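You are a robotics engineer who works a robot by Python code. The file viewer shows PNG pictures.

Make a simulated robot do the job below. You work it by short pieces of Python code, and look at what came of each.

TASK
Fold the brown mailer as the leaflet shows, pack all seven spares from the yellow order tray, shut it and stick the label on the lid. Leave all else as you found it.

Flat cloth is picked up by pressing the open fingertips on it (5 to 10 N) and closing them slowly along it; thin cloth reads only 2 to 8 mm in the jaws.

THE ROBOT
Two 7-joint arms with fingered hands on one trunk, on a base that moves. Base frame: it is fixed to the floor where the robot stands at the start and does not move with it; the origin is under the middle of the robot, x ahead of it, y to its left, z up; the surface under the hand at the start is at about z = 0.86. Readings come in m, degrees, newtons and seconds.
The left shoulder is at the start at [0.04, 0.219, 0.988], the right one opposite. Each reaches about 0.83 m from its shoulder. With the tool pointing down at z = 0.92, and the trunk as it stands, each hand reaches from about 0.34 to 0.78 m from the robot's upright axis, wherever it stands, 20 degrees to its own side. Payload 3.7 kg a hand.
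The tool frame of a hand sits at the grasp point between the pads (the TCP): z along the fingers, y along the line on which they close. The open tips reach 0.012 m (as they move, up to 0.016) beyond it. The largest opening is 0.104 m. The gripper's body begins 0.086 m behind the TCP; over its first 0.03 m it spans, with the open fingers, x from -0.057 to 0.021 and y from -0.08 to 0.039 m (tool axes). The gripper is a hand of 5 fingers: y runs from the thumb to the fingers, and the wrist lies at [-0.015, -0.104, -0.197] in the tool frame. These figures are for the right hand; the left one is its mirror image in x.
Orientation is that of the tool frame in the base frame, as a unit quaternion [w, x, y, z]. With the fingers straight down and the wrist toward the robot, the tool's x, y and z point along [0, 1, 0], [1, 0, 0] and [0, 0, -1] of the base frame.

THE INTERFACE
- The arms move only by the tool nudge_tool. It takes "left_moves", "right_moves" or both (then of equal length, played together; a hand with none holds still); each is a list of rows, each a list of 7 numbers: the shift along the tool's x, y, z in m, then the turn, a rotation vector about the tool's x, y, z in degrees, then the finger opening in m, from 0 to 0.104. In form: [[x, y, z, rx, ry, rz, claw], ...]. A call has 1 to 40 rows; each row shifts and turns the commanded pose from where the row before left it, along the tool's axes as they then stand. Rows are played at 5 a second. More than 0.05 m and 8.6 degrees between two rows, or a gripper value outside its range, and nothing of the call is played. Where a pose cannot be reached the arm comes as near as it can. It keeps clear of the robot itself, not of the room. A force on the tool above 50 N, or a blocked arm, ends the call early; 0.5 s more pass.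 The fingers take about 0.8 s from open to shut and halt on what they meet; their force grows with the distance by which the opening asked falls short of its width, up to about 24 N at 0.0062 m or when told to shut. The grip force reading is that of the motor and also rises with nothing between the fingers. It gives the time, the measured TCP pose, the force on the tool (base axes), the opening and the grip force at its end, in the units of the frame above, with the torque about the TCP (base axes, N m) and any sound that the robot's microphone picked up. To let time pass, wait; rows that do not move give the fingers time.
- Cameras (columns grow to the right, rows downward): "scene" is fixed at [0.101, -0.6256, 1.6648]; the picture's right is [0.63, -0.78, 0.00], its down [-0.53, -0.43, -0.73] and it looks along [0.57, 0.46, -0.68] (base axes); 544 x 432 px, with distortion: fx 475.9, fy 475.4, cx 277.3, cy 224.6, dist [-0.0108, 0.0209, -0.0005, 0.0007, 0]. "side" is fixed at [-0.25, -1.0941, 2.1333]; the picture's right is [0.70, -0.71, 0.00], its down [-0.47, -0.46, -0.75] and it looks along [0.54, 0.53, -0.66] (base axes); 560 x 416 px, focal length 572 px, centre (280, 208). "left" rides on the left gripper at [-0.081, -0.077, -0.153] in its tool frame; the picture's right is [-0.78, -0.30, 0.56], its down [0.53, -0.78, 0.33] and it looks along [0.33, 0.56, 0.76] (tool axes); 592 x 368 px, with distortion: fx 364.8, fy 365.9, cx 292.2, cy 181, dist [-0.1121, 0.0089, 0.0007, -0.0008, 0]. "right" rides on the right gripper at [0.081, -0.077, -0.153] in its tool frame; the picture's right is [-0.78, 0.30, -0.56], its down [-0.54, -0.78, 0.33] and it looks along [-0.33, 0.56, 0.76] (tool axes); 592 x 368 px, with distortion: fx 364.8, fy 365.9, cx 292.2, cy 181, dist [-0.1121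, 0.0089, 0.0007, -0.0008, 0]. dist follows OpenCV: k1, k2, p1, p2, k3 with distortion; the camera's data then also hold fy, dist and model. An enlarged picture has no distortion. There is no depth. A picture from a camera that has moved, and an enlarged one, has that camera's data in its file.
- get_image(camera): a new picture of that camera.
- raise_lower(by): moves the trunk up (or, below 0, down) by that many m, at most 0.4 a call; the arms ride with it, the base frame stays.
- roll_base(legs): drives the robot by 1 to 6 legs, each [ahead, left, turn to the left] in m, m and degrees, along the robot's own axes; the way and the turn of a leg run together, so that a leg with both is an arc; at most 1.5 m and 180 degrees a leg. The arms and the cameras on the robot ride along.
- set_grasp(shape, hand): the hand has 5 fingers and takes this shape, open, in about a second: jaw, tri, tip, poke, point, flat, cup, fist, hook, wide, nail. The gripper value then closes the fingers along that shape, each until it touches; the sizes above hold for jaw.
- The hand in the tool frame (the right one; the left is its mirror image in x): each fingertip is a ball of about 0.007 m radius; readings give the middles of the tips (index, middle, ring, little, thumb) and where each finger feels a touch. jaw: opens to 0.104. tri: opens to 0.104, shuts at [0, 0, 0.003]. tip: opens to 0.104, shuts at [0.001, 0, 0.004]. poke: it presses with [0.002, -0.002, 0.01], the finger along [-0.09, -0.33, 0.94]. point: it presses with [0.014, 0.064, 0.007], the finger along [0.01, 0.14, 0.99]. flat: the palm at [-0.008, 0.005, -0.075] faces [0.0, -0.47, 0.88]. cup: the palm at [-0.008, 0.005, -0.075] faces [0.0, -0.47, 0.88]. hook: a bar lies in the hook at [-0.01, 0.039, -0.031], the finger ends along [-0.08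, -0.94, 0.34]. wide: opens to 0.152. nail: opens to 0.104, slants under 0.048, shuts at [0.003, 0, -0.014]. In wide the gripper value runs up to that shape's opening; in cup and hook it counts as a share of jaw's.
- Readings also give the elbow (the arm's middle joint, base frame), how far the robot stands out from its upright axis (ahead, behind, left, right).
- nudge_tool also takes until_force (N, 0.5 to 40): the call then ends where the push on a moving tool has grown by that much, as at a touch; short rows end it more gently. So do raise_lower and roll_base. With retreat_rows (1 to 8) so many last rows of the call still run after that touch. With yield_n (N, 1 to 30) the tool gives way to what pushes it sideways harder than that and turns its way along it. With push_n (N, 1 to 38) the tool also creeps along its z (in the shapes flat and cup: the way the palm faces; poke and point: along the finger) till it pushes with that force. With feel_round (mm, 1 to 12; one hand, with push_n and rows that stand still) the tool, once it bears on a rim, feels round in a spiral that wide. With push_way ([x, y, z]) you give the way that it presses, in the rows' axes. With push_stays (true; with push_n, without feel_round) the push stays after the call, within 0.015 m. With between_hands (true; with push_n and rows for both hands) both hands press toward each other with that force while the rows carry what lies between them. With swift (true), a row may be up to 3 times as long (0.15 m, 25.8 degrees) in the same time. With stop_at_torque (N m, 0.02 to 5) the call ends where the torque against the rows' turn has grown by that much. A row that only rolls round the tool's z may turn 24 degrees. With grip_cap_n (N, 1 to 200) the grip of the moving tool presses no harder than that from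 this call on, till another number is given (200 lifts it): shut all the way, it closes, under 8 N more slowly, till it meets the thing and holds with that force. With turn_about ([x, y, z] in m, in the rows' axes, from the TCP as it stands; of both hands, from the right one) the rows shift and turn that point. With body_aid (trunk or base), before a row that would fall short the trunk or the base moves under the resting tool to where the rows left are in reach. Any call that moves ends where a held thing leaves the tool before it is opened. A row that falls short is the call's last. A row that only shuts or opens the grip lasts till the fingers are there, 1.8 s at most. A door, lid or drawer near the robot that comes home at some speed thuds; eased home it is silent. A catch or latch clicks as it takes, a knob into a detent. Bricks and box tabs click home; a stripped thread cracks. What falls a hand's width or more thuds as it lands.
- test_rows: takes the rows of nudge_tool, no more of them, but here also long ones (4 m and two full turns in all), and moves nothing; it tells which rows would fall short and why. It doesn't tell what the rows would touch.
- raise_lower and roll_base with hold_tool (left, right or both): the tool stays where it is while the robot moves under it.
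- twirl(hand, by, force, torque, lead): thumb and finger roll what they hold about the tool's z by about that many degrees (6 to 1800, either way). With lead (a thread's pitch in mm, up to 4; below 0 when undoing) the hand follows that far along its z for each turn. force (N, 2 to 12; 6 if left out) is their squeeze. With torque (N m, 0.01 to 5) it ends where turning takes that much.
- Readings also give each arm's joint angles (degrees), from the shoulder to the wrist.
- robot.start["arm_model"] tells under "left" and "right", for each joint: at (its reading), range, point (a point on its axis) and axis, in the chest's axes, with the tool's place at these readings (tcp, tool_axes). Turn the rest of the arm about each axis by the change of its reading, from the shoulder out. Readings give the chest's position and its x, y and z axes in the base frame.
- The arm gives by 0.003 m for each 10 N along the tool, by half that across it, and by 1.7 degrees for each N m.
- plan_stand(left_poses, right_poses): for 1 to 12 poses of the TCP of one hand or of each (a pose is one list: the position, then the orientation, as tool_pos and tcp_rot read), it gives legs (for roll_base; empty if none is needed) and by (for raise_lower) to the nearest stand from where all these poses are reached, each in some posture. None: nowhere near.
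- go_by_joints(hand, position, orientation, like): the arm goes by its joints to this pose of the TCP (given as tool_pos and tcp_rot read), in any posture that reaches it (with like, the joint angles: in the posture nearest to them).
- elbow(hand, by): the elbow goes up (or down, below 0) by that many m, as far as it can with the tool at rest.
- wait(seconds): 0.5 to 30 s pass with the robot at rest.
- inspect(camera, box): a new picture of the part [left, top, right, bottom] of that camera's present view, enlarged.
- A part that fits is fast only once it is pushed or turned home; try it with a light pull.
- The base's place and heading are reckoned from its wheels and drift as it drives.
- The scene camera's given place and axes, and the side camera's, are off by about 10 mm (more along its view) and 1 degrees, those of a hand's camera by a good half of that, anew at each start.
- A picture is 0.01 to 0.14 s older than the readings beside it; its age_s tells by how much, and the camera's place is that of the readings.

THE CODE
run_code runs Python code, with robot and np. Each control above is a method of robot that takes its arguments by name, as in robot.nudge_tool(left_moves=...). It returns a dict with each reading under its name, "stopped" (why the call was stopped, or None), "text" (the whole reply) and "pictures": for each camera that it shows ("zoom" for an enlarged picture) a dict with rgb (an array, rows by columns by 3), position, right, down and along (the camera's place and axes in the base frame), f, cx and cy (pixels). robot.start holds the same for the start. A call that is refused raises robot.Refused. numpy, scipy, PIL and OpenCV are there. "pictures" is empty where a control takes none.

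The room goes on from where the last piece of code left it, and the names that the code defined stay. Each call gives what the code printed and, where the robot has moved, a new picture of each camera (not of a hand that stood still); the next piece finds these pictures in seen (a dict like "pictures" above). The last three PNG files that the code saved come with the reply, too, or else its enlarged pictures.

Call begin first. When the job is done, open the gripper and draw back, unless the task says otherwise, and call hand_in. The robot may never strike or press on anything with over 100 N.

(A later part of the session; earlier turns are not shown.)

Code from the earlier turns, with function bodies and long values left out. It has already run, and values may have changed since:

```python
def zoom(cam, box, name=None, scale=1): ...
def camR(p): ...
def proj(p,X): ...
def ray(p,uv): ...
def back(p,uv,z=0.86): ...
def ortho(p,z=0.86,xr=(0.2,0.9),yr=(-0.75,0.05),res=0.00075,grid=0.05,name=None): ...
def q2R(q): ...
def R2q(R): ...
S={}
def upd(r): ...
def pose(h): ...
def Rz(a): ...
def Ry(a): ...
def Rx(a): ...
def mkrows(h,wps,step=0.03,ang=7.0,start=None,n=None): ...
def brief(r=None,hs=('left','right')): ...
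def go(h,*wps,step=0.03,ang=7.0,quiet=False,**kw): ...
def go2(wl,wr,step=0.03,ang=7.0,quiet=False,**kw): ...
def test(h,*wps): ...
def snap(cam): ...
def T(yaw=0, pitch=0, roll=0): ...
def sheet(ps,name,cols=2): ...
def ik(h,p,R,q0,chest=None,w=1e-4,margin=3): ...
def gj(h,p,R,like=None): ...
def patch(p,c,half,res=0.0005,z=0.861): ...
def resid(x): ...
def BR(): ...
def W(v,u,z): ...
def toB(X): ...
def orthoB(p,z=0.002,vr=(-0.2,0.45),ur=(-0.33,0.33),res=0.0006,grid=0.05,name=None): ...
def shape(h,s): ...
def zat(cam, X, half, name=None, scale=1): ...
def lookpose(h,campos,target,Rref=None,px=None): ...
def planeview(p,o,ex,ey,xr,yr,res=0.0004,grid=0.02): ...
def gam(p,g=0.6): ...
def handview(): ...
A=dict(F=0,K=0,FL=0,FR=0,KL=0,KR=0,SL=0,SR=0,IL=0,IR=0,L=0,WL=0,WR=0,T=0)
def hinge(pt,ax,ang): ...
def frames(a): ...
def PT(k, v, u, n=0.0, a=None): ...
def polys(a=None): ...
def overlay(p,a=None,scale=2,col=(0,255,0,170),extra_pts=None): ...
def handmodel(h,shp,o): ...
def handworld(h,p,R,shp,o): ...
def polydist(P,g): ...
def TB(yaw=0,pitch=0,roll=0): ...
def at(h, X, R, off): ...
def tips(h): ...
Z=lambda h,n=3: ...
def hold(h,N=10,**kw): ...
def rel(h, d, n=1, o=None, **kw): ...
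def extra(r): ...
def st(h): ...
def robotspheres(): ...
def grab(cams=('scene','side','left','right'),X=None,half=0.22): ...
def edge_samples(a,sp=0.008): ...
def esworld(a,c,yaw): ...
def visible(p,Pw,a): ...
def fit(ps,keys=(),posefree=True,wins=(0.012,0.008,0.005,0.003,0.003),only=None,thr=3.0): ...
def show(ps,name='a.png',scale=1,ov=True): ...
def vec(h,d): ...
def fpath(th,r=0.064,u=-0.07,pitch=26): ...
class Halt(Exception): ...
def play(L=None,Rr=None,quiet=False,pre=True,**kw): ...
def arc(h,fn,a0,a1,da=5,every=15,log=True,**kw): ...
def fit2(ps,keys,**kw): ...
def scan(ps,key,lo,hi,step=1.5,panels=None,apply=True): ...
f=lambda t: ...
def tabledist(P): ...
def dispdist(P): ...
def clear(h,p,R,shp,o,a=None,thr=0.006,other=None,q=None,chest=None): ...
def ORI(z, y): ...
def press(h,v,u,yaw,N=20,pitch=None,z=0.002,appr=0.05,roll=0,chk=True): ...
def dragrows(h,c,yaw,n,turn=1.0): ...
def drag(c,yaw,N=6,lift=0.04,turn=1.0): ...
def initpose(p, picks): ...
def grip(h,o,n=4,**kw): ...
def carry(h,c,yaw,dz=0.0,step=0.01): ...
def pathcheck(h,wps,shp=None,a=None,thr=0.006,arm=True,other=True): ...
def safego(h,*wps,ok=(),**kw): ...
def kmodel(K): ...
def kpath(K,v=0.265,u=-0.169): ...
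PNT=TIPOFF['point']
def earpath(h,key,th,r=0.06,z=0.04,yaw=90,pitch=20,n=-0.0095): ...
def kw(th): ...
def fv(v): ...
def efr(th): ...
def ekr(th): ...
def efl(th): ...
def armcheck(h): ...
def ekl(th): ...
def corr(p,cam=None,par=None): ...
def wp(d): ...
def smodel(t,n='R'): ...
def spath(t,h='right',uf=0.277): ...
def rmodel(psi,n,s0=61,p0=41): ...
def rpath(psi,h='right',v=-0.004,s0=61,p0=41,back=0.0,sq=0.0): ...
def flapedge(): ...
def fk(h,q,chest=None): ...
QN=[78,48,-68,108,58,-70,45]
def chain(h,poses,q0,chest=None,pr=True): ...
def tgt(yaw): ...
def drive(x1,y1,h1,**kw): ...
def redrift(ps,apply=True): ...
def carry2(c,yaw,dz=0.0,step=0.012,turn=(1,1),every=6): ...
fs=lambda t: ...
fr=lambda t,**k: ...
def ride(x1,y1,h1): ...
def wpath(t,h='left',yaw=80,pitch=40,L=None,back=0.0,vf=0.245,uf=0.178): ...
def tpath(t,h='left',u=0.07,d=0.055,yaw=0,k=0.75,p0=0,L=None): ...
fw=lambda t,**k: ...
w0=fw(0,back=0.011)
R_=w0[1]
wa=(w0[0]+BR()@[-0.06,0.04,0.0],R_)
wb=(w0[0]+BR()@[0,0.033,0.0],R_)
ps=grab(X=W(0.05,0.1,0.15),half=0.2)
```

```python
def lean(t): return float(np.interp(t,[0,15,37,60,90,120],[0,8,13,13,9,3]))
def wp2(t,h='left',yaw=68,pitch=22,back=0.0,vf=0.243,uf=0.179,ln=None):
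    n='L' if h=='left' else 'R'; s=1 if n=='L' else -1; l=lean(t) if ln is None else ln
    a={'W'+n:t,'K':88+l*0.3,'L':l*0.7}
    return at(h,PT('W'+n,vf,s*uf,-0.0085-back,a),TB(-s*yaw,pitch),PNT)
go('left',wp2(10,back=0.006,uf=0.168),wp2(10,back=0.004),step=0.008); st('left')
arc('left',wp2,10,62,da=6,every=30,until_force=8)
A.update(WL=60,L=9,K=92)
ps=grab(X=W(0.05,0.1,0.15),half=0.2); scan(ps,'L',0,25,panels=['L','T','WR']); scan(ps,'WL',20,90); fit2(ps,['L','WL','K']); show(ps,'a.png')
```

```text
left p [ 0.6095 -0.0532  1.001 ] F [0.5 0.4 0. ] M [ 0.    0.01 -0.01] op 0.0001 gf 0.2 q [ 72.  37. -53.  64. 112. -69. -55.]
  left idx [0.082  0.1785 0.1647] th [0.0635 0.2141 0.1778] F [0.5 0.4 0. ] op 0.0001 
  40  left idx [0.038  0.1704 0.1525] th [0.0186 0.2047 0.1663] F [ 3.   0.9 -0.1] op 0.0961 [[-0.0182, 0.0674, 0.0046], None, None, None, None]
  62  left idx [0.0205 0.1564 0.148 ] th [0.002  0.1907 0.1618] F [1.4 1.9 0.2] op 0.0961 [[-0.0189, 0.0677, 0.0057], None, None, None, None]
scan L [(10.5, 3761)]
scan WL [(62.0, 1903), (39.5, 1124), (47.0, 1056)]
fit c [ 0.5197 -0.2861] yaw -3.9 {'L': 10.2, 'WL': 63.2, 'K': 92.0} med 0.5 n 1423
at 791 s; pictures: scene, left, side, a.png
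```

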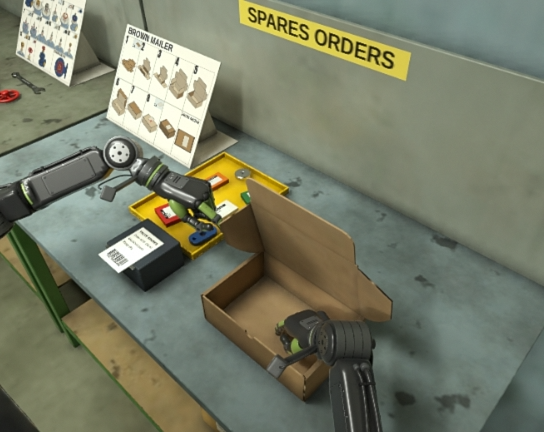

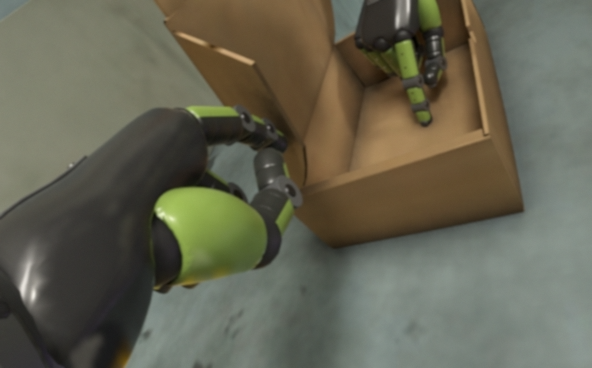

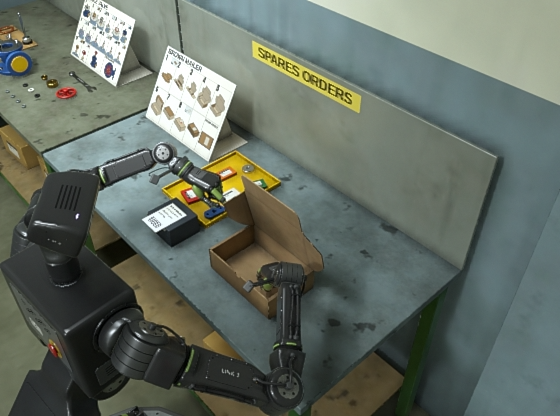

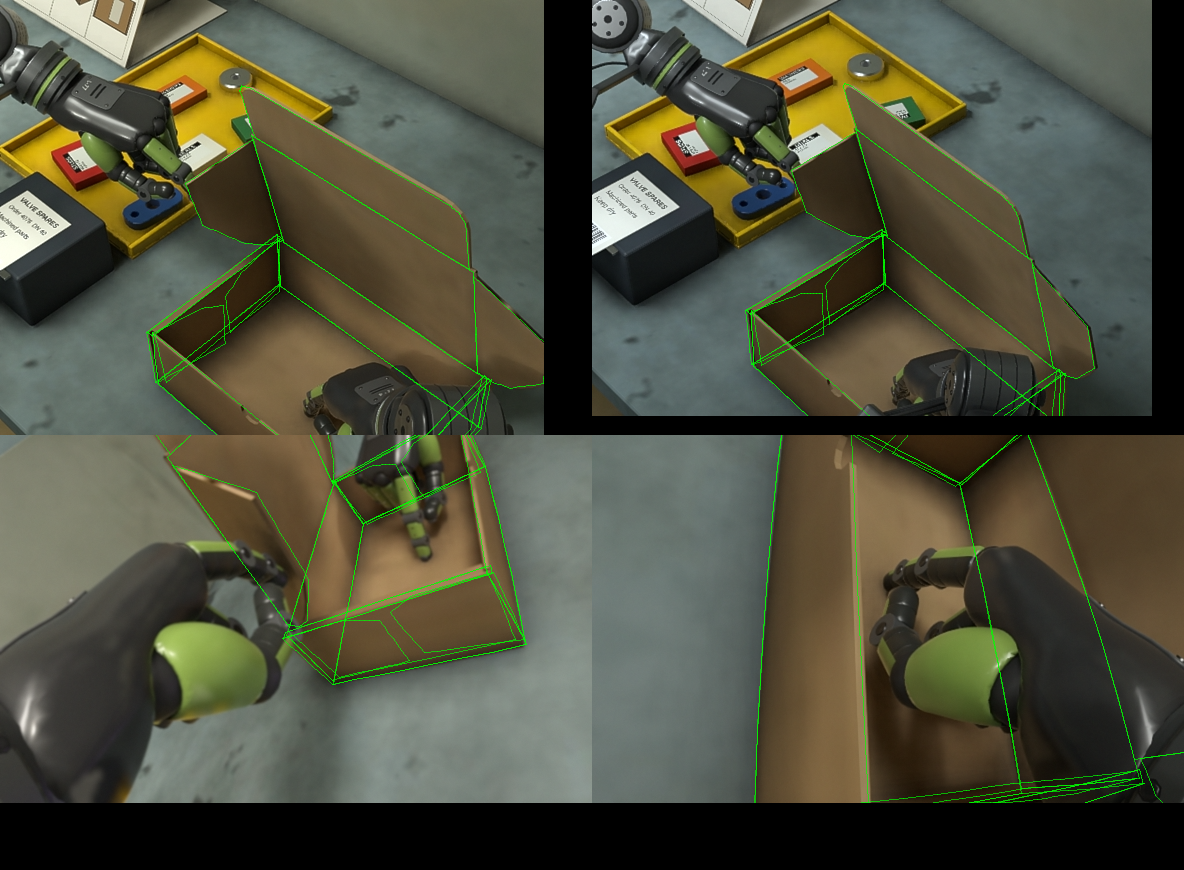

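```python
def lean(t): return float(np.interp(t,[0,15,37,60,90,120,140],[0,8,13,13,8,1,-2]))
def wp3(t,h='left',**k): return wp2(t,h,uf=float(np.interp(t,[62,100],[0.179,0.175])),**k)
arc('left',wp3,62,122,da=6,every=30,until_force=8)
A.update(WL=120,L=2,K=89)
ps=grab(X=W(0.05,0.1,0.15),half=0.2); scan(ps,'L',-10,15,panels=['L','T','WR']); scan(ps,'WL',95,140); fit2(ps,['L','WL','K']); show(ps,'a.png')
rel('left',[-0.003,0.07,0],6)
A.update(WL=88)
ps=grab(X=W(0.05,0.1,0.15),half=0.2); scan(ps,'L',-10,15,panels=['L','T','WR']); scan(ps,'WL',60,110); fit2(ps,['L','WL','K']); show(ps,'b.png')
```

```text
92  left idx [0.0224 0.1227 0.1576] th [0.0032 0.1585 0.1713] F [0.7 1.4 0.3] op 0.0 [[-0.0183, 0.0691, 0.0055], None, None, None, None]
 122  left idx [0.0377 0.0958 0.1641] th [0.019  0.1297 0.1781] F [-1.3  1.3  0.4] op 0.0961 [[-0.0098, 0.0673, 0.0053], None, None, None, None]
scan L [(-1.0, 1983), (8.0, 245), (-8.5, -682)]
scan WL [(120.5, 707), (128.0, 493), (101.0, 474)]
fit c [ 0.5192 -0.2858] yaw -3.8 {'L': -9.3, 'WL': 125.3, 'K': 95.1} med 0.65 n 1224
  left p [ 0.5623 -0.066   1.0024] F [0.  0.1 0.1] M [0.01 0.   0.02] op 0.0961 gf 0.0 q [ 68.  44. -54.  82. 111. -64. -46.]
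scan L [(-8.5, 2229), (2.0, -475)]
scan WL [(84.0, 1735)]
fit c [ 0.5191 -0.2859] yaw -3.9 {'L': -4.4, 'WL': 83.8, 'K': 92.5} med 0.61 n 1274
at 797 s; pictures: scene, right, left, side, a.png, b.png
```

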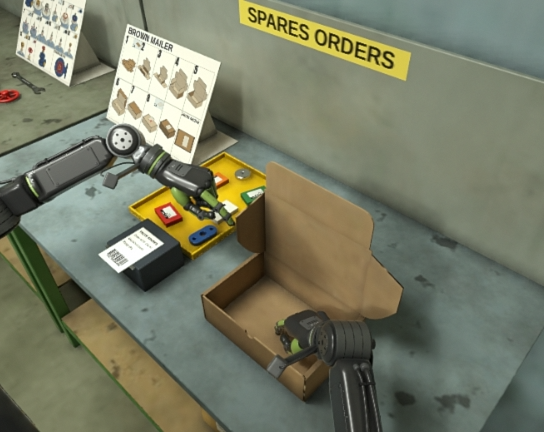

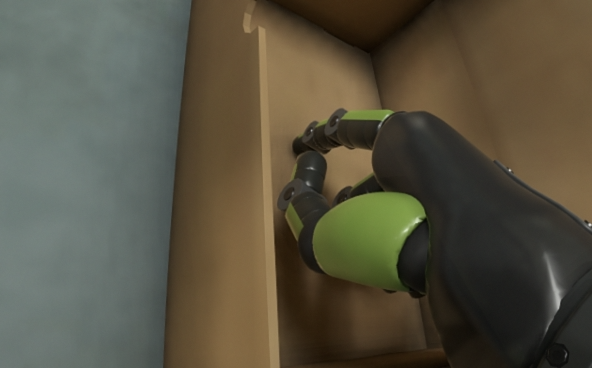

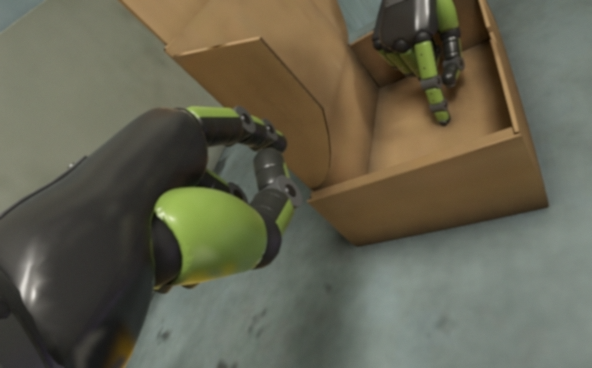

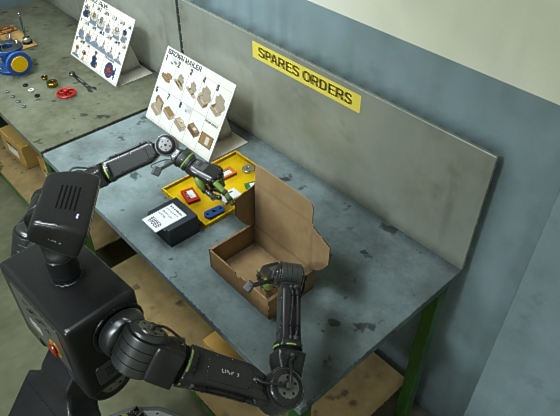

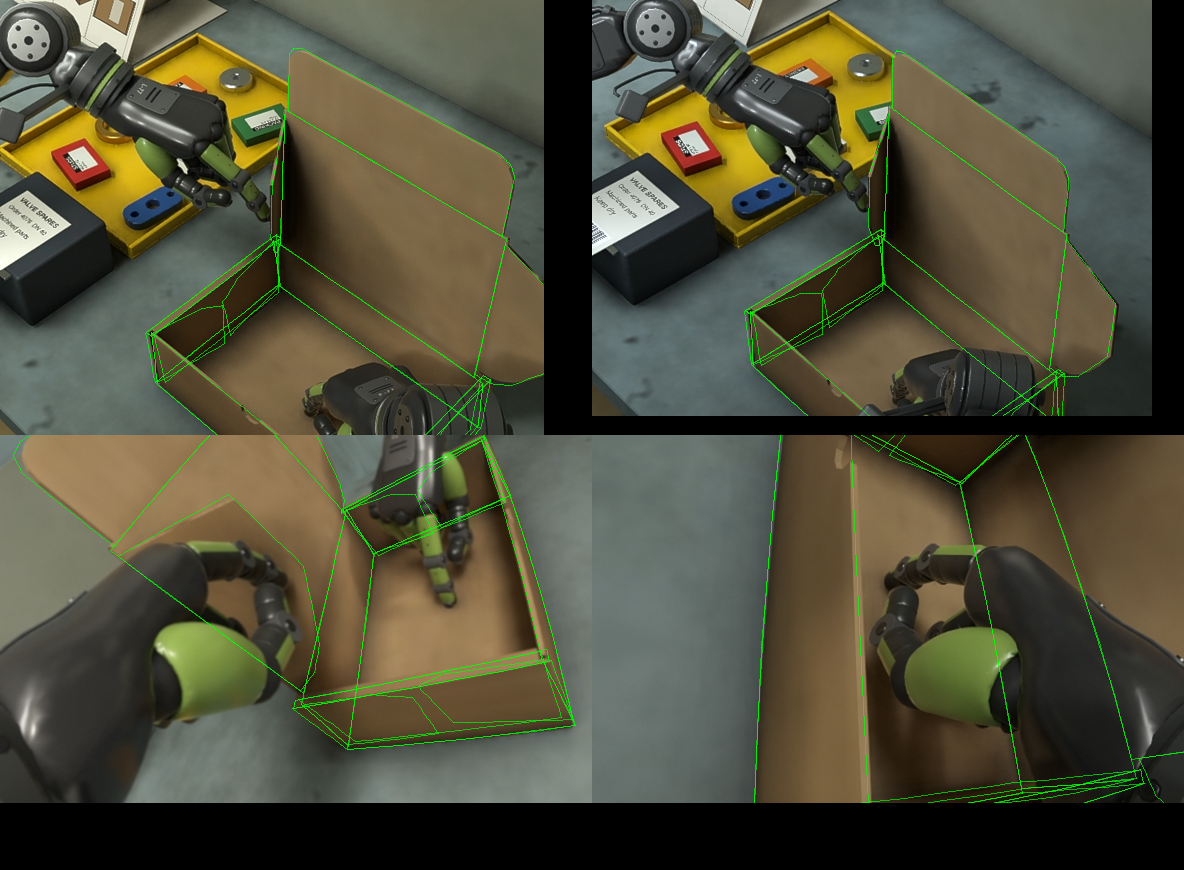

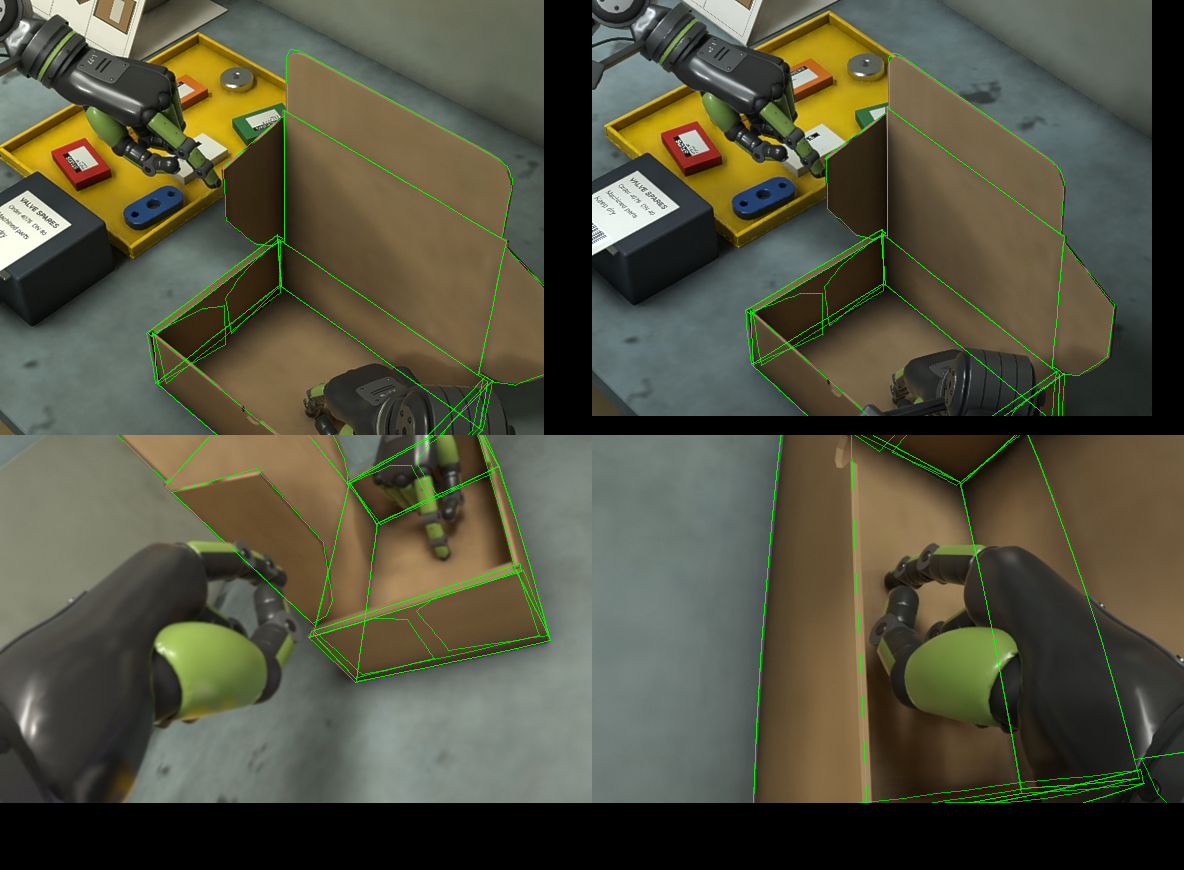

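```python
def lean(t): return float(np.interp(t,[0,15,37,60,90,120,140],[0,8,13,13,4,-1,-4]))
go('left',wp3(85,back=0.004,ln=0),step=0.01)
arc('left',lambda t:wp3(t,ln=float(np.interp(t,[85,130],[0,-2]))),85,130,da=6,every=48,until_force=8)
rel('left',[-0.008,0.075,0],6)
A.update(WL=90,K=90,L=-2)
ps=grab(X=W(0.05,0.1,0.15),half=0.2); scan(ps,'L',-10,15,panels=['L','T','WR']); scan(ps,'WL',60,110); fit2(ps,['L','WL','K']); show(ps,'b.png')
```

```text
left p [ 0.5583 -0.0928  0.9994] F [-0.2 -0.3  0.7] M [ 0.01 -0.02 -0.02] op 0.0961 gf 0.0 q [ 70.  43. -56.  84. 109. -60. -42.]
 130  left idx [0.0464 0.0871 0.1652] th [0.0282 0.1236 0.1781] F [-0.5  2.8  0.3] op 0.0 [[-0.0112, 0.0709, 0.0054], None, None, None, None]
  left p [ 0.5648 -0.0665  1.0009] F [-0.4  0.1 -0.4] M [ 0.    0.01 -0.04] op 0.0 gf 0.1 q [ 69.  44. -54.  81. 112. -63. -47.]
scan L [(-5.5, 2345), (0.5, -356), (11.0, -464)]
scan WL [(90.0, 1715)]
fit c [ 0.52  -0.286] yaw -3.9 {'L': -5.0, 'WL': 92.7, 'K': 90.2} med 0.57 n 1271
at 803 s; pictures: scene, left, side, b.png
```

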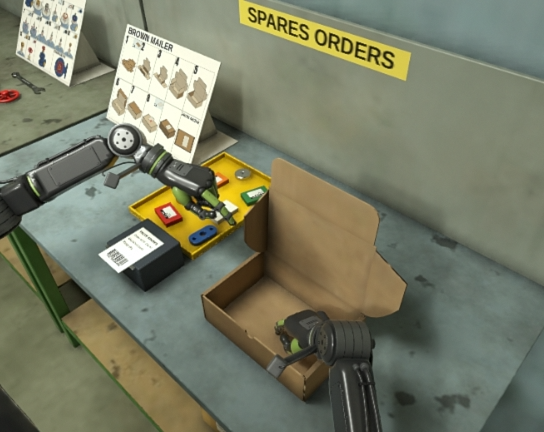

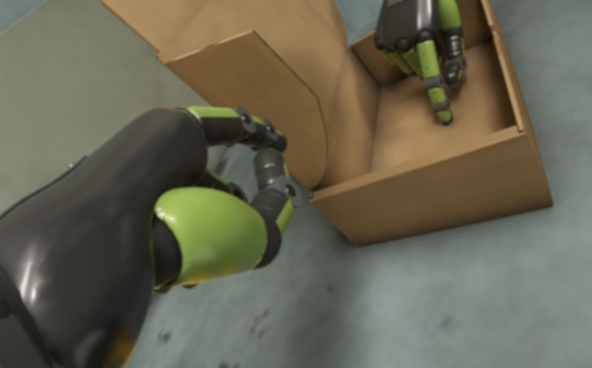

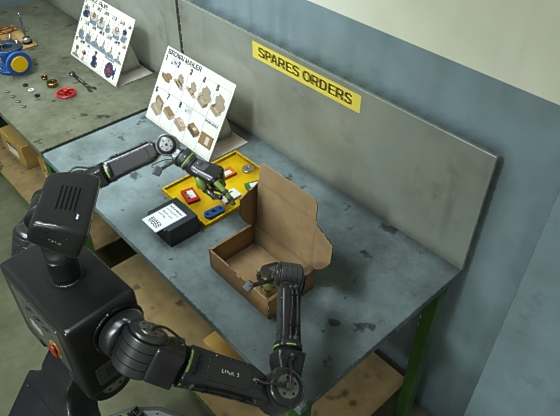

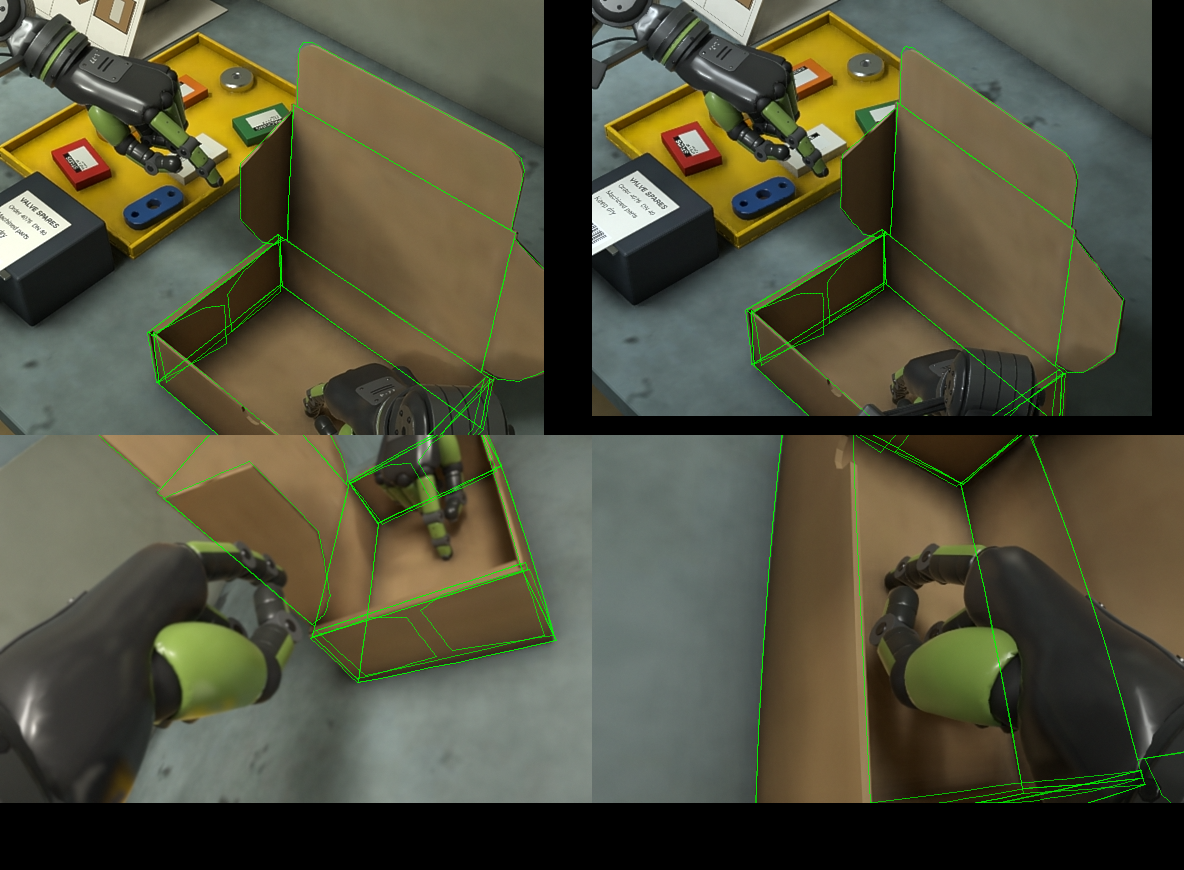

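```python
def tpath(t,h='left',u=0.065,d=0.055,yaw=0,L0=-5.0):
    a={'T':t,'L':L0-0.04*t}
    R=TB(yaw,float(np.interp(t,[0,15,50,80,112],[-4,22,56,74,84])))
    return (PT('T',0.3275+d,u,0,a)-R@np.array([0,0,0.003]),R,0.0 if t<84 else 0.0)
ot=('right',*pose('right'),'point',0)
q=QN
for t in (0,15,30,50,80,100,112):
    w=tpath(t); q,e=ik('left',*w[:2],q); print('  ',t,q.round(),round(e*1000),toB(w[0]).round(3),clear('left',*w[:2],'jaw',0.003,{'T':t,'L':-5-0.04*t},thr=0.002,other=ot,q=q))
w0=tpath(0)
rel('left',[-0.05,0.03,0.03],3); shape('left','jaw')
wps=[(W(-0.03,0.2,0.28),TB(-45,10),0.04),(W(0.02,0.12,0.345),TB(-15,5),0.04),(w0[0]+[0,0,0.045],w0[1],0.04),(w0[0],w0[1],0.04)]
chain('left',wps,S['left_joint angles']); pathcheck('left',wps); test('left',*wps,*[tpath(t) for t in (15,30,50,80,100,112)])
```

```text
0 [107.  -5. -68.  38.  63. -90.  37.] 0 [0.104 0.065 0.302] {'f0-T': 0.5, 'f1-T': 0.5, 'f2-T': 0.3, 'index-T': 0.5, 'thumb-T': 1.5, 'hands thumb/palm': 235.0}
   15 [ 99.  10. -71.  82.  42. -86.  61.] 0 [0.091 0.065 0.301] {'f0-T': 0.5, 'f1-T': -0.2, 'f2-T': -2.7, 'index-T': 0.5, 'thumb-T': 1.3, 'hands cam/wrist': 196.0}
   30 [ 95.  15. -75.  97.  26. -85.  72.] 0 [0.078 0.065 0.296] {'f0-T': 0.5, 'f1-T': -0.2, 'f2-T': -2.8, 'index-T': 0.5, 'thumb-T': 1.3, 'hands cam/wrist': 164.0}
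   50 [ 89.  18. -83. 108.  -1. -86.  84.] 0 [0.065 0.065 0.285] {'f0-T': 0.5, 'f1-T': -0.2, 'f2-T': -2.8, 'index-T': 0.5, 'thumb-T': 1.3, 'hands cam/cam': 124.0}
   80 [ 83.  18. -95. 109. -30. -89.  95.] 0 [0.053 0.065 0.261] {'f0-T': 0.5, 'f1-T': 0.4, 'f2-T': -0.0, 'index-T': 0.5, 'thumb-T': 1.5, 'hands cam/cam': 65.0}
   100 [ 80.  18. -99. 106. -40. -91. 100.] 0 [0.053 0.065 0.242] {'f0-T': 0.2, 'f1-T': 0.8, 'index-T': 0.2, 'thumb-T': 1.3, 'hands cam/cam': 51.0}
   112 [  79.   17. -102.  102.  -45.  -91.  103.] 0 [0.055 0.065 0.231] {'f0-T': -0.2, 'f1-T': 0.7, 'index-T': -0.2, 'thumb-T': 1.0, 'hands cam/cam': 49.0}
  left p [ 0.5171 -0.0343  1.0316] F [ 0.2  0.1 -0.6] M [-0.02 -0.03  0.02] op 0.0 gf 0.0 q [ 69.  54. -52.  92. 116. -64. -43.]
left jaw 0.0932 [[-0.006, 0.0578, 0.0031], [0.0116, 0.0505, 0.0045], [0.0273, 0.0501, 0.0022], [0.043, 0.0465, -0.014], [-0.0016, -0.0523, 0.0038]]
    l [ 92.  45. -58. 100.  91. -76.   8.] 0 elbow [0.28 0.23 1.16]
    l [109.  21. -69.  82.  75. -89.  41.] 0 elbow [0.33 0.11 1.24]
    l [116. -13. -73.  18.  72. -88.  27.] 0 elbow [ 0.31 -0.07  1.28]
    l [109.  -5. -74.  38.  70. -88.  38.] 0 elbow [ 0.34 -0.03  1.25]
pathcheck left {}
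every row is in reach
left fingertips at the last pose, as now bent (base frame): [[0.588, -0.231, 1.148], [0.59, -0.214, 1.149], [0.587, -0.197, 1.15], [0.569, -0.181, 1.15], [0.574, -0.224, 1.032]]
at 807 s; pictures: scene, right, left, side
```

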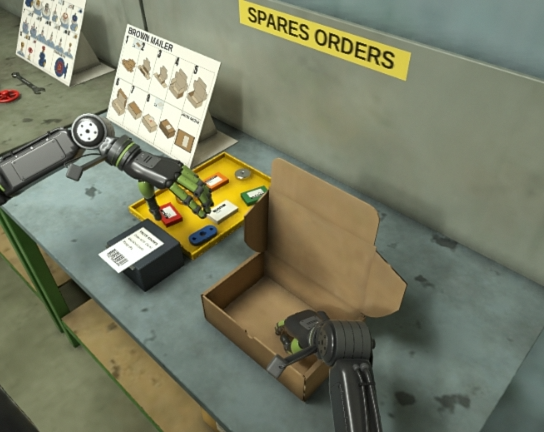

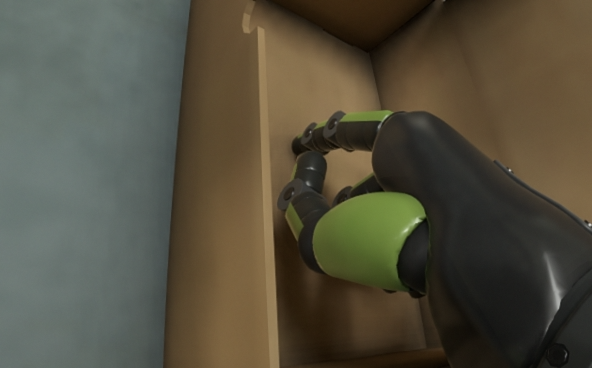

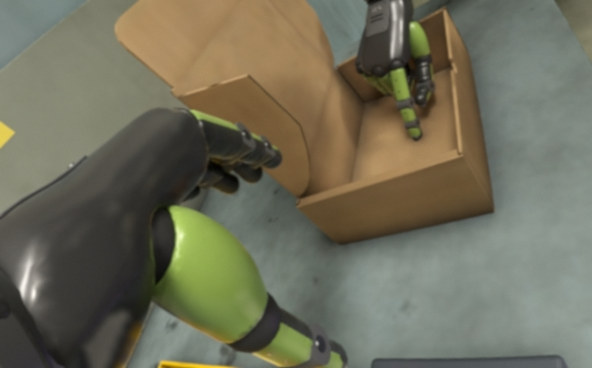

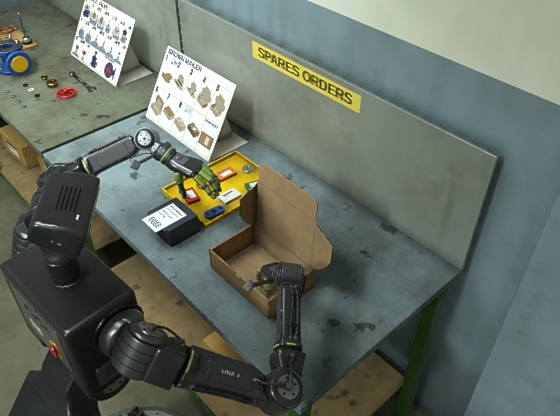

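```python
R8=TB(0,6)
wps=[(W(-0.03,0.2,0.28),TB(-45,10),0.04),(W(0.02,0.12,0.345),TB(-15,8),0.04),(w0[0]+[0,0,0.04],R8,0.04)]
safego('left',*wps)
go('left',(w0[0],R8,0.04),step=0.01,until_force=3)
hold('right',28,quiet=True,push_way=vec('right',[0,0,-1])); st('right')
grip('left',0.0,5,grip_cap_n=18)
ps=grab(X=W(0.07,0.05,0.24),half=0.16); fit2(ps,['L','T']); show(ps,'a.png')
```

```text
pathcheck left {}
  left p [ 0.6274 -0.227   1.203 ] F [ 0.1 -0.3 -0.2] M [ 0.03 -0.01  0.  ] op 0.0379 gf 0.1 q [112.   2. -76.  51.  68. -85.  45.]
  left p [ 0.628  -0.2295  1.1616] F [0.5 0.3 0.2] M [ 0.   -0.02 -0.01] op 0.0379 gf 0.0 q [108.   4. -78.  58.  65. -83.  50.]
  right idx [-0.0092 -0.0017  0.007 ] th [-0.0268 -0.0313  0.0317] F [-2.8 -3.3 28.5] op 0.0001 [[0.0166, 0.068, 0.0051], None, None, None, None]
  left idx [0.1083 0.0549 0.2985] th [0.0955 0.0633 0.2975] F [ 1.3  0.4 -0.7] op 0.0 [[-0.0078, -0.0021, 0.0034], [0.0115, -0.0016, 0.0018], [0.0278, -0.0012, -0.0005], [0.0413, 0.0006, -0.0079], [-0.0009, -0.0047, 0.0041]]
fit c [ 0.5201 -0.286 ] yaw -4.0 {'L': -4.6, 'T': -0.0} med 0.31 n 799
at 820 s; pictures: scene, right, left, side, a.png
```

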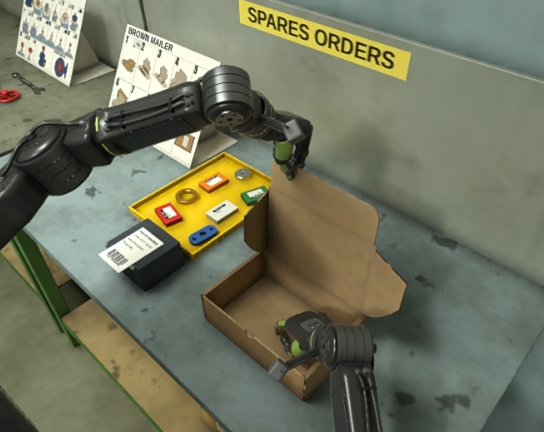

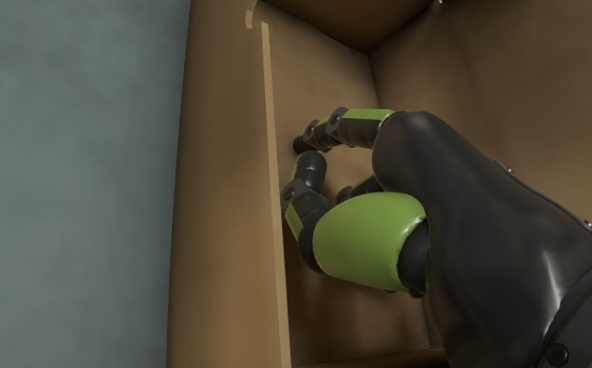

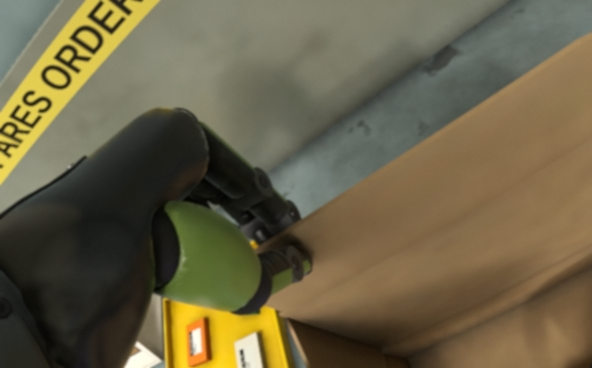

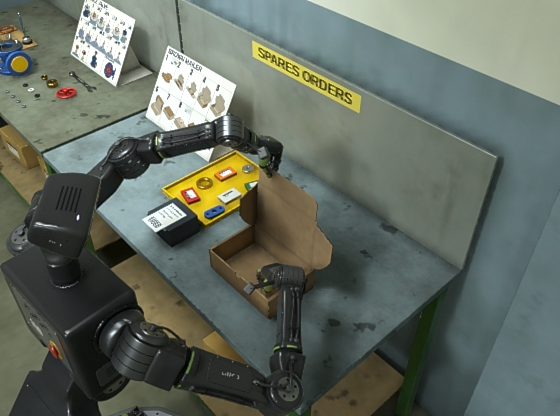

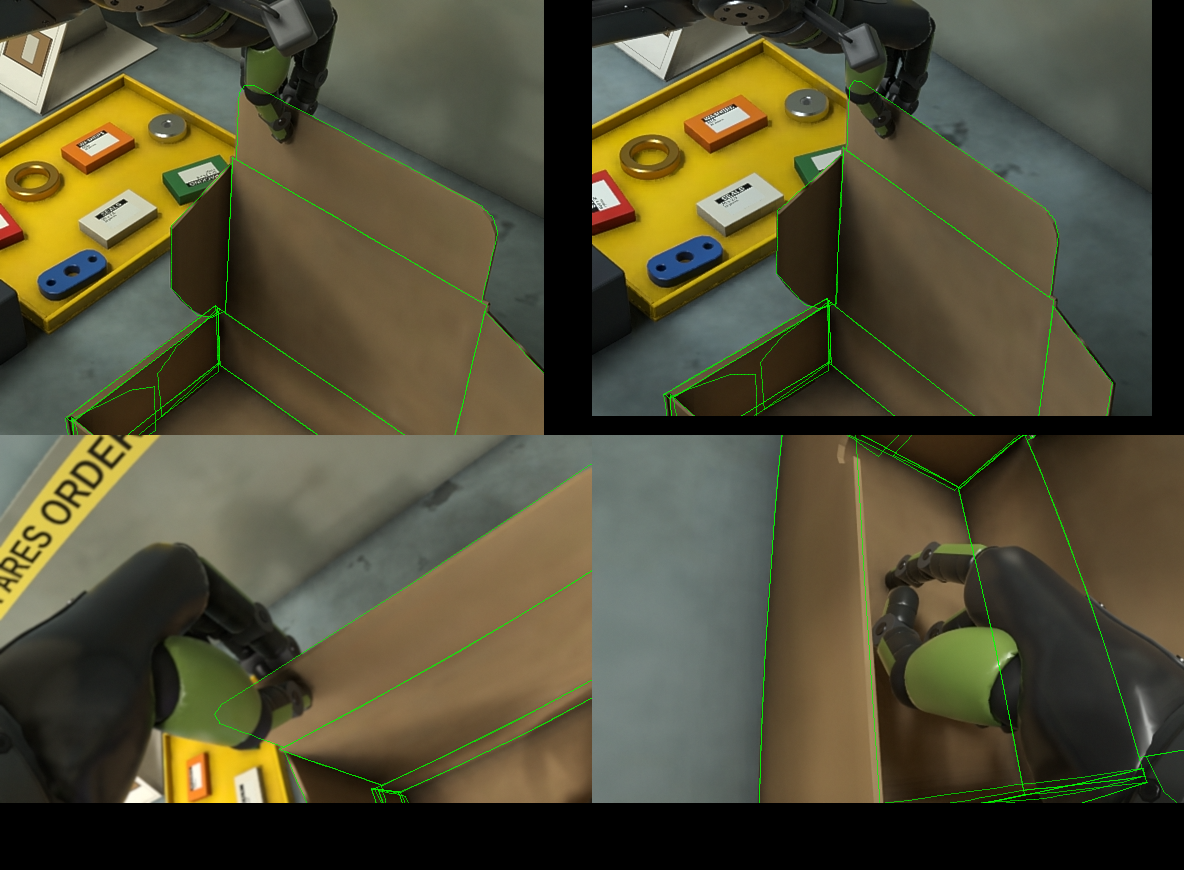

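```python
def tpath(t,h='left',u=0.065,d=0.055,yaw=0,L0=-4.8):
    a={'T':t,'L':L0-0.04*t}
    R=TB(yaw,float(np.interp(t,[0,15,50,80,112],[6,28,58,76,86])))
    return (PT('T',0.3275+d,u,0,a)-R@np.array([0,0,0.003]),R,0.0)
arc('left',tpath,0,45,da=3,every=15,until_force=15)
A.update(T=45,L=-6.5)
ps=grab(X=W(0.07,0.03,0.22),half=0.17); scan(ps,'L',-25,20,panels=['L','WR','WL']); scan(ps,'T',0,70); fit2(ps,['L','T','K']); show(ps,'a.png')
```

```text
15  left idx [0.0926 0.0605 0.3015] th [0.0799 0.0635 0.2974] F [-1.4 -3.1  2.1] op 0.0 [[-0.0041, 0.0005, 0.0021], [0.0114, -0.0001, 0.0012], [0.0276, 0.0009, -0.0006], [0.0405, 0.0014, -0.0075], [-0.0004, -0.0041, 0.0033]]
  30  left idx [0.0809 0.0602 0.2991] th [0.0687 0.0639 0.2918] F [-0.8 -0.9  6.2] op 0.0 [[-0.0062, 0.006, -0.0116], [0.0113, 0.0008, 0.001], [0.0283, 0.0006, -0.0009], [0.0415, 0.0008, -0.0095], [0.0002, -0.0034, 0.0038]]
  45  left idx [0.0686 0.06   0.294 ] th [0.059  0.0647 0.2857] F [-0.5 -3.2  7.3] op 0.0 [[-0.0048, 0.0004, 0.0022], [0.0106, 0.0014, 0.0005], [0.0266, 0.0021, -0.0016], [0.0404, 0.0007, -0.0087], [0.0005, -0.004, 0.0039]]
scan L [(-2.5, 2315), (-23.5, -539), (12.5, -552)]
scan T [(36.0, 2582), (25.5, 1282), (12.0, 1239)]
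fit c [ 0.5199 -0.2862] yaw -3.8 {'L': 0.8, 'T': 35.0, 'K': 87.8} med 0.4 n 840
at 825 s; pictures: scene, right, left, side, a.png
```

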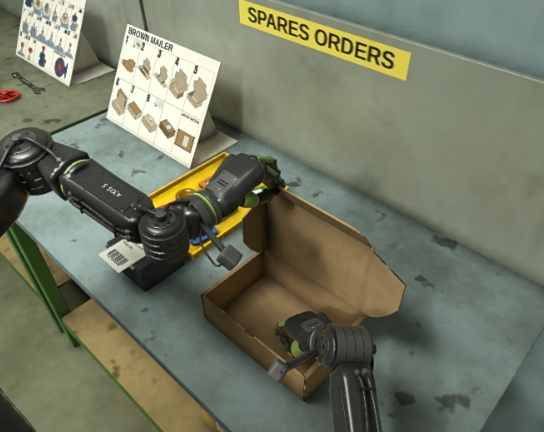

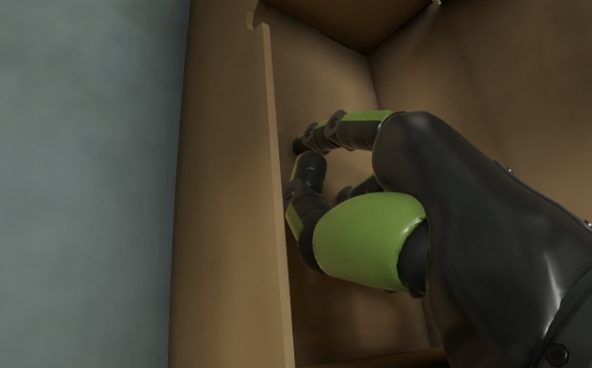

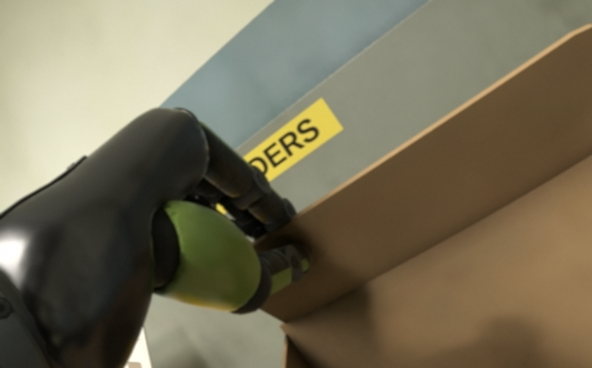

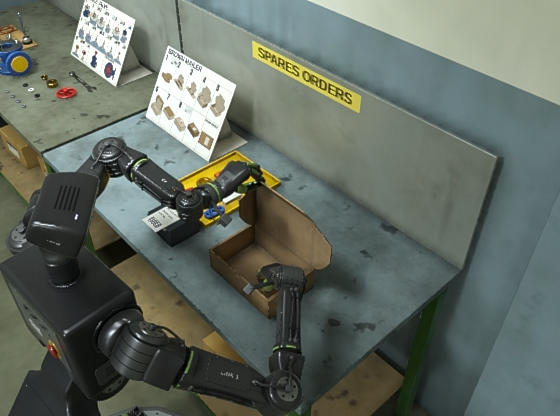

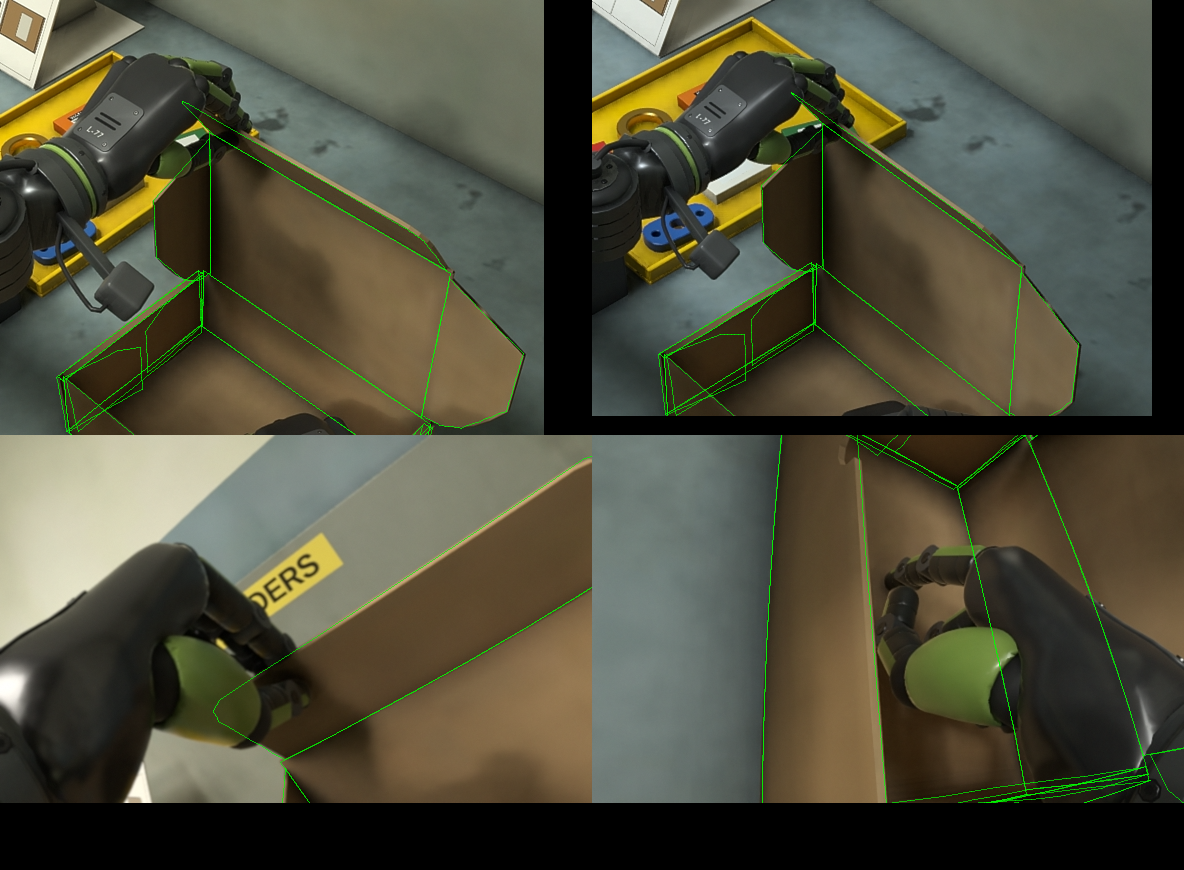

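```python
arc('left',tpath,45,104,da=4,every=20,until_force=15)
A.update(T=100,L=-5,K=88); armcheck('left')
ps=grab(X=W(0.07,0.03,0.2),half=0.17); scan(ps,'L',-25,20,panels=['L','WR','WL']); scan(ps,'T',70,125); fit2(ps,['L','T','K']); show(ps,'a.png')
```

```text
65  left idx [0.0773 0.0606 0.2747] th [0.0714 0.0654 0.2636] F [ 0.5 -4.8  5.9] op 0.0 [[-0.004, 0.0009, 0.0046], [0.0107, 0.0004, 0.0021], [0.0269, 0.0009, -0.0015], [0.0396, 0.0019, -0.009], [0.0001, -0.0032, 0.0033]]
  85  left idx [0.0683 0.0607 0.2574] th [0.064  0.0639 0.2456] F [-0.9 -4.   3.9] op 0.0 [[-0.0019, -0.0004, 0.0048], [0.0098, -0.0015, 0.0011], [0.028, -0.001, -0.0008], None, [0.0009, -0.0042, 0.0025]]
 104  left idx [0.0704 0.0578 0.2405] th [0.0673 0.0646 0.2293] F [-0.7 -1.5  5. ] op 0.0 [[-0.0075, -0.0001, 0.0062], [0.0106, 0.0005, 0.0031], [0.0279, -0.0008, 0.0], None, [-0.0004, -0.0033, 0.0023]]
scan L [(-11.5, 1995), (15.5, 392), (5.0, -42)]
scan T [(107.5, 2324), (82.0, 1332), (94.0, 1051)]
fit c [ 0.5206 -0.2858] yaw -3.7 {'L': -7.2, 'T': 106.7, 'K': 85.8} med 0.29 n 646
at 831 s; pictures: scene, left, side, a.png
```

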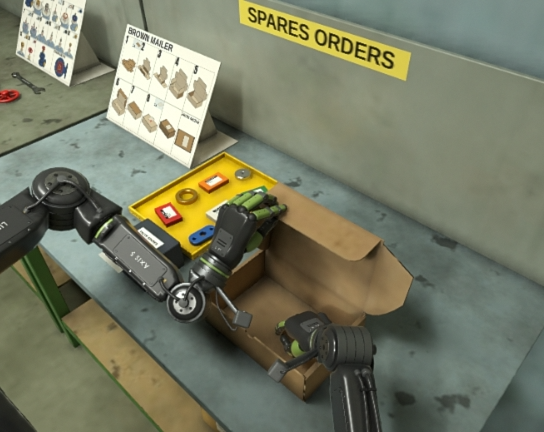

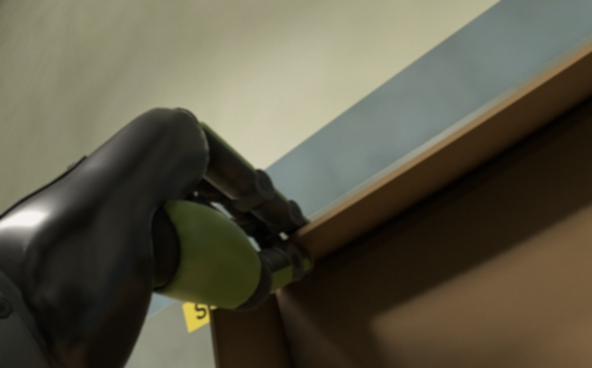

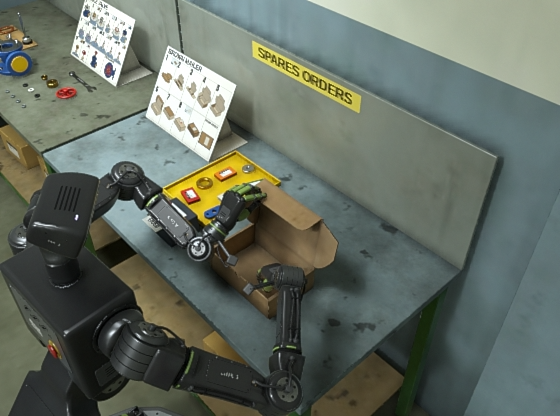

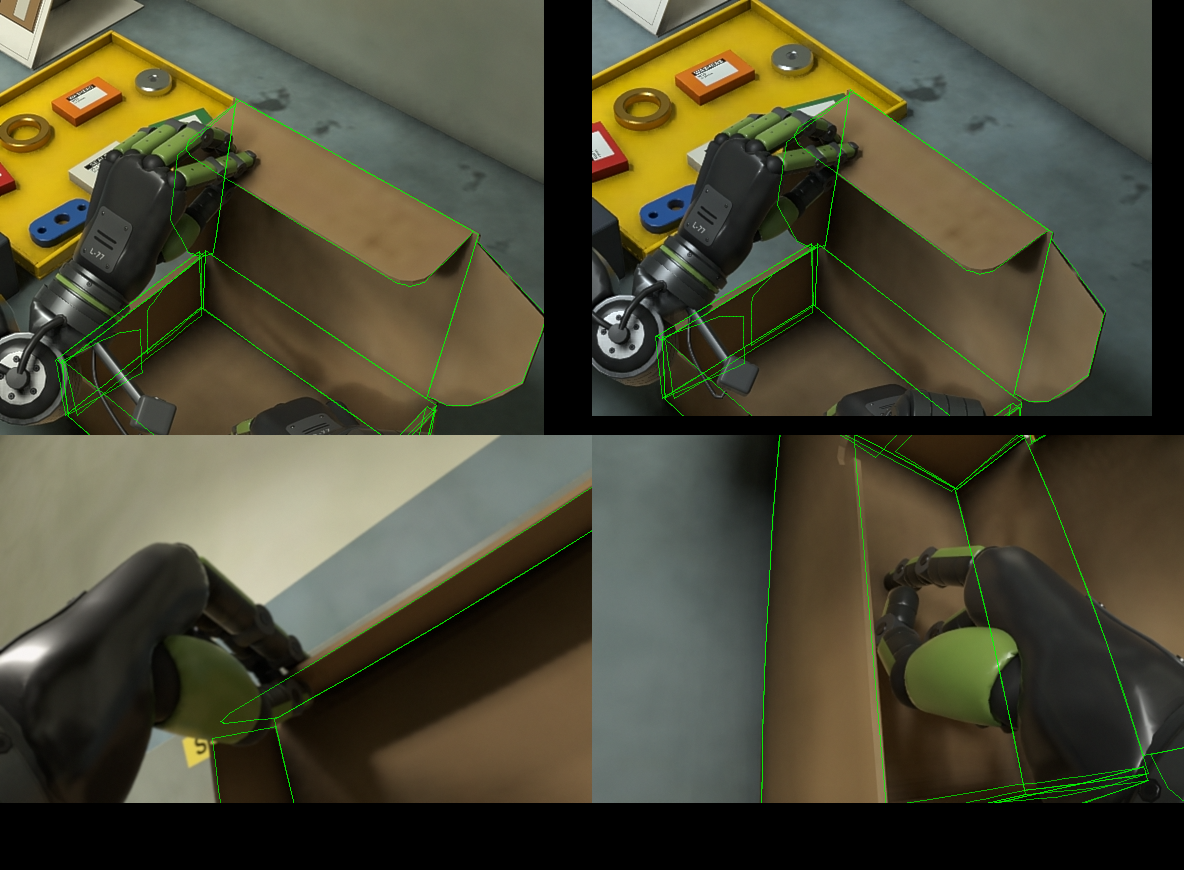

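```python
A.update(K=87.8)
arc('left',tpath,104,70,da=6,every=18)
grip('left',0.04,4,grip_cap_n=200)
p,R=pose('left'); go('left',(p-0.05*R[:,2],R))
A.update(T=68,L=-5,K=88)
ps=grab(X=W(0.07,0.03,0.2),half=0.19); scan(ps,'L',-25,20,panels=['L','WR','WL']); scan(ps,'T',50,95); fit2(ps,['L','T','K','WL']); show(ps,'a.png')
```

```text
86  left idx [0.0686 0.0586 0.2547] th [0.0643 0.0644 0.2441] F [-0.7 -3.3  2.8] op 0.0 [[-0.0078, 0.0, 0.0052], [0.0108, 0.0005, 0.0021], [0.0278, 0.0, -0.0013], None, [-0.0009, -0.0025, 0.0035]]
  70  left idx [0.072  0.0546 0.2687] th [0.067  0.065  0.2573] F [-0.7 -2.4  0.4] op 0.0 [[-0.0119, -0.0009, 0.0041], [0.0113, -0.001, 0.0009], None, None, [-0.0029, -0.0048, 0.0025]]
  left idx [0.0817 0.0596 0.2909] th [0.0621 0.0653 0.2399] F [-0.4 -0.2  0.2] op 0.0399 
  left p [ 0.548  -0.2209  1.1447] F [ 0.2  0.6 -0.4] M [ 0.   -0.01  0.  ] op 0.0399 gf 0.1 q [  95.   18. -102.  117.  -15.  -97.   99.]
scan L [(-7.0, 3038), (8.0, 492), (18.5, -420)]
scan T [(72.5, 2864), (51.5, 2259), (95.0, 1466)]
fit c [ 0.5202 -0.2857] yaw -3.7 {'L': -3.7, 'T': 72.8, 'K': 86.1, 'WL': 92.7} med 0.42 n 847
at 838 s; pictures: scene, left, side, a.png
```

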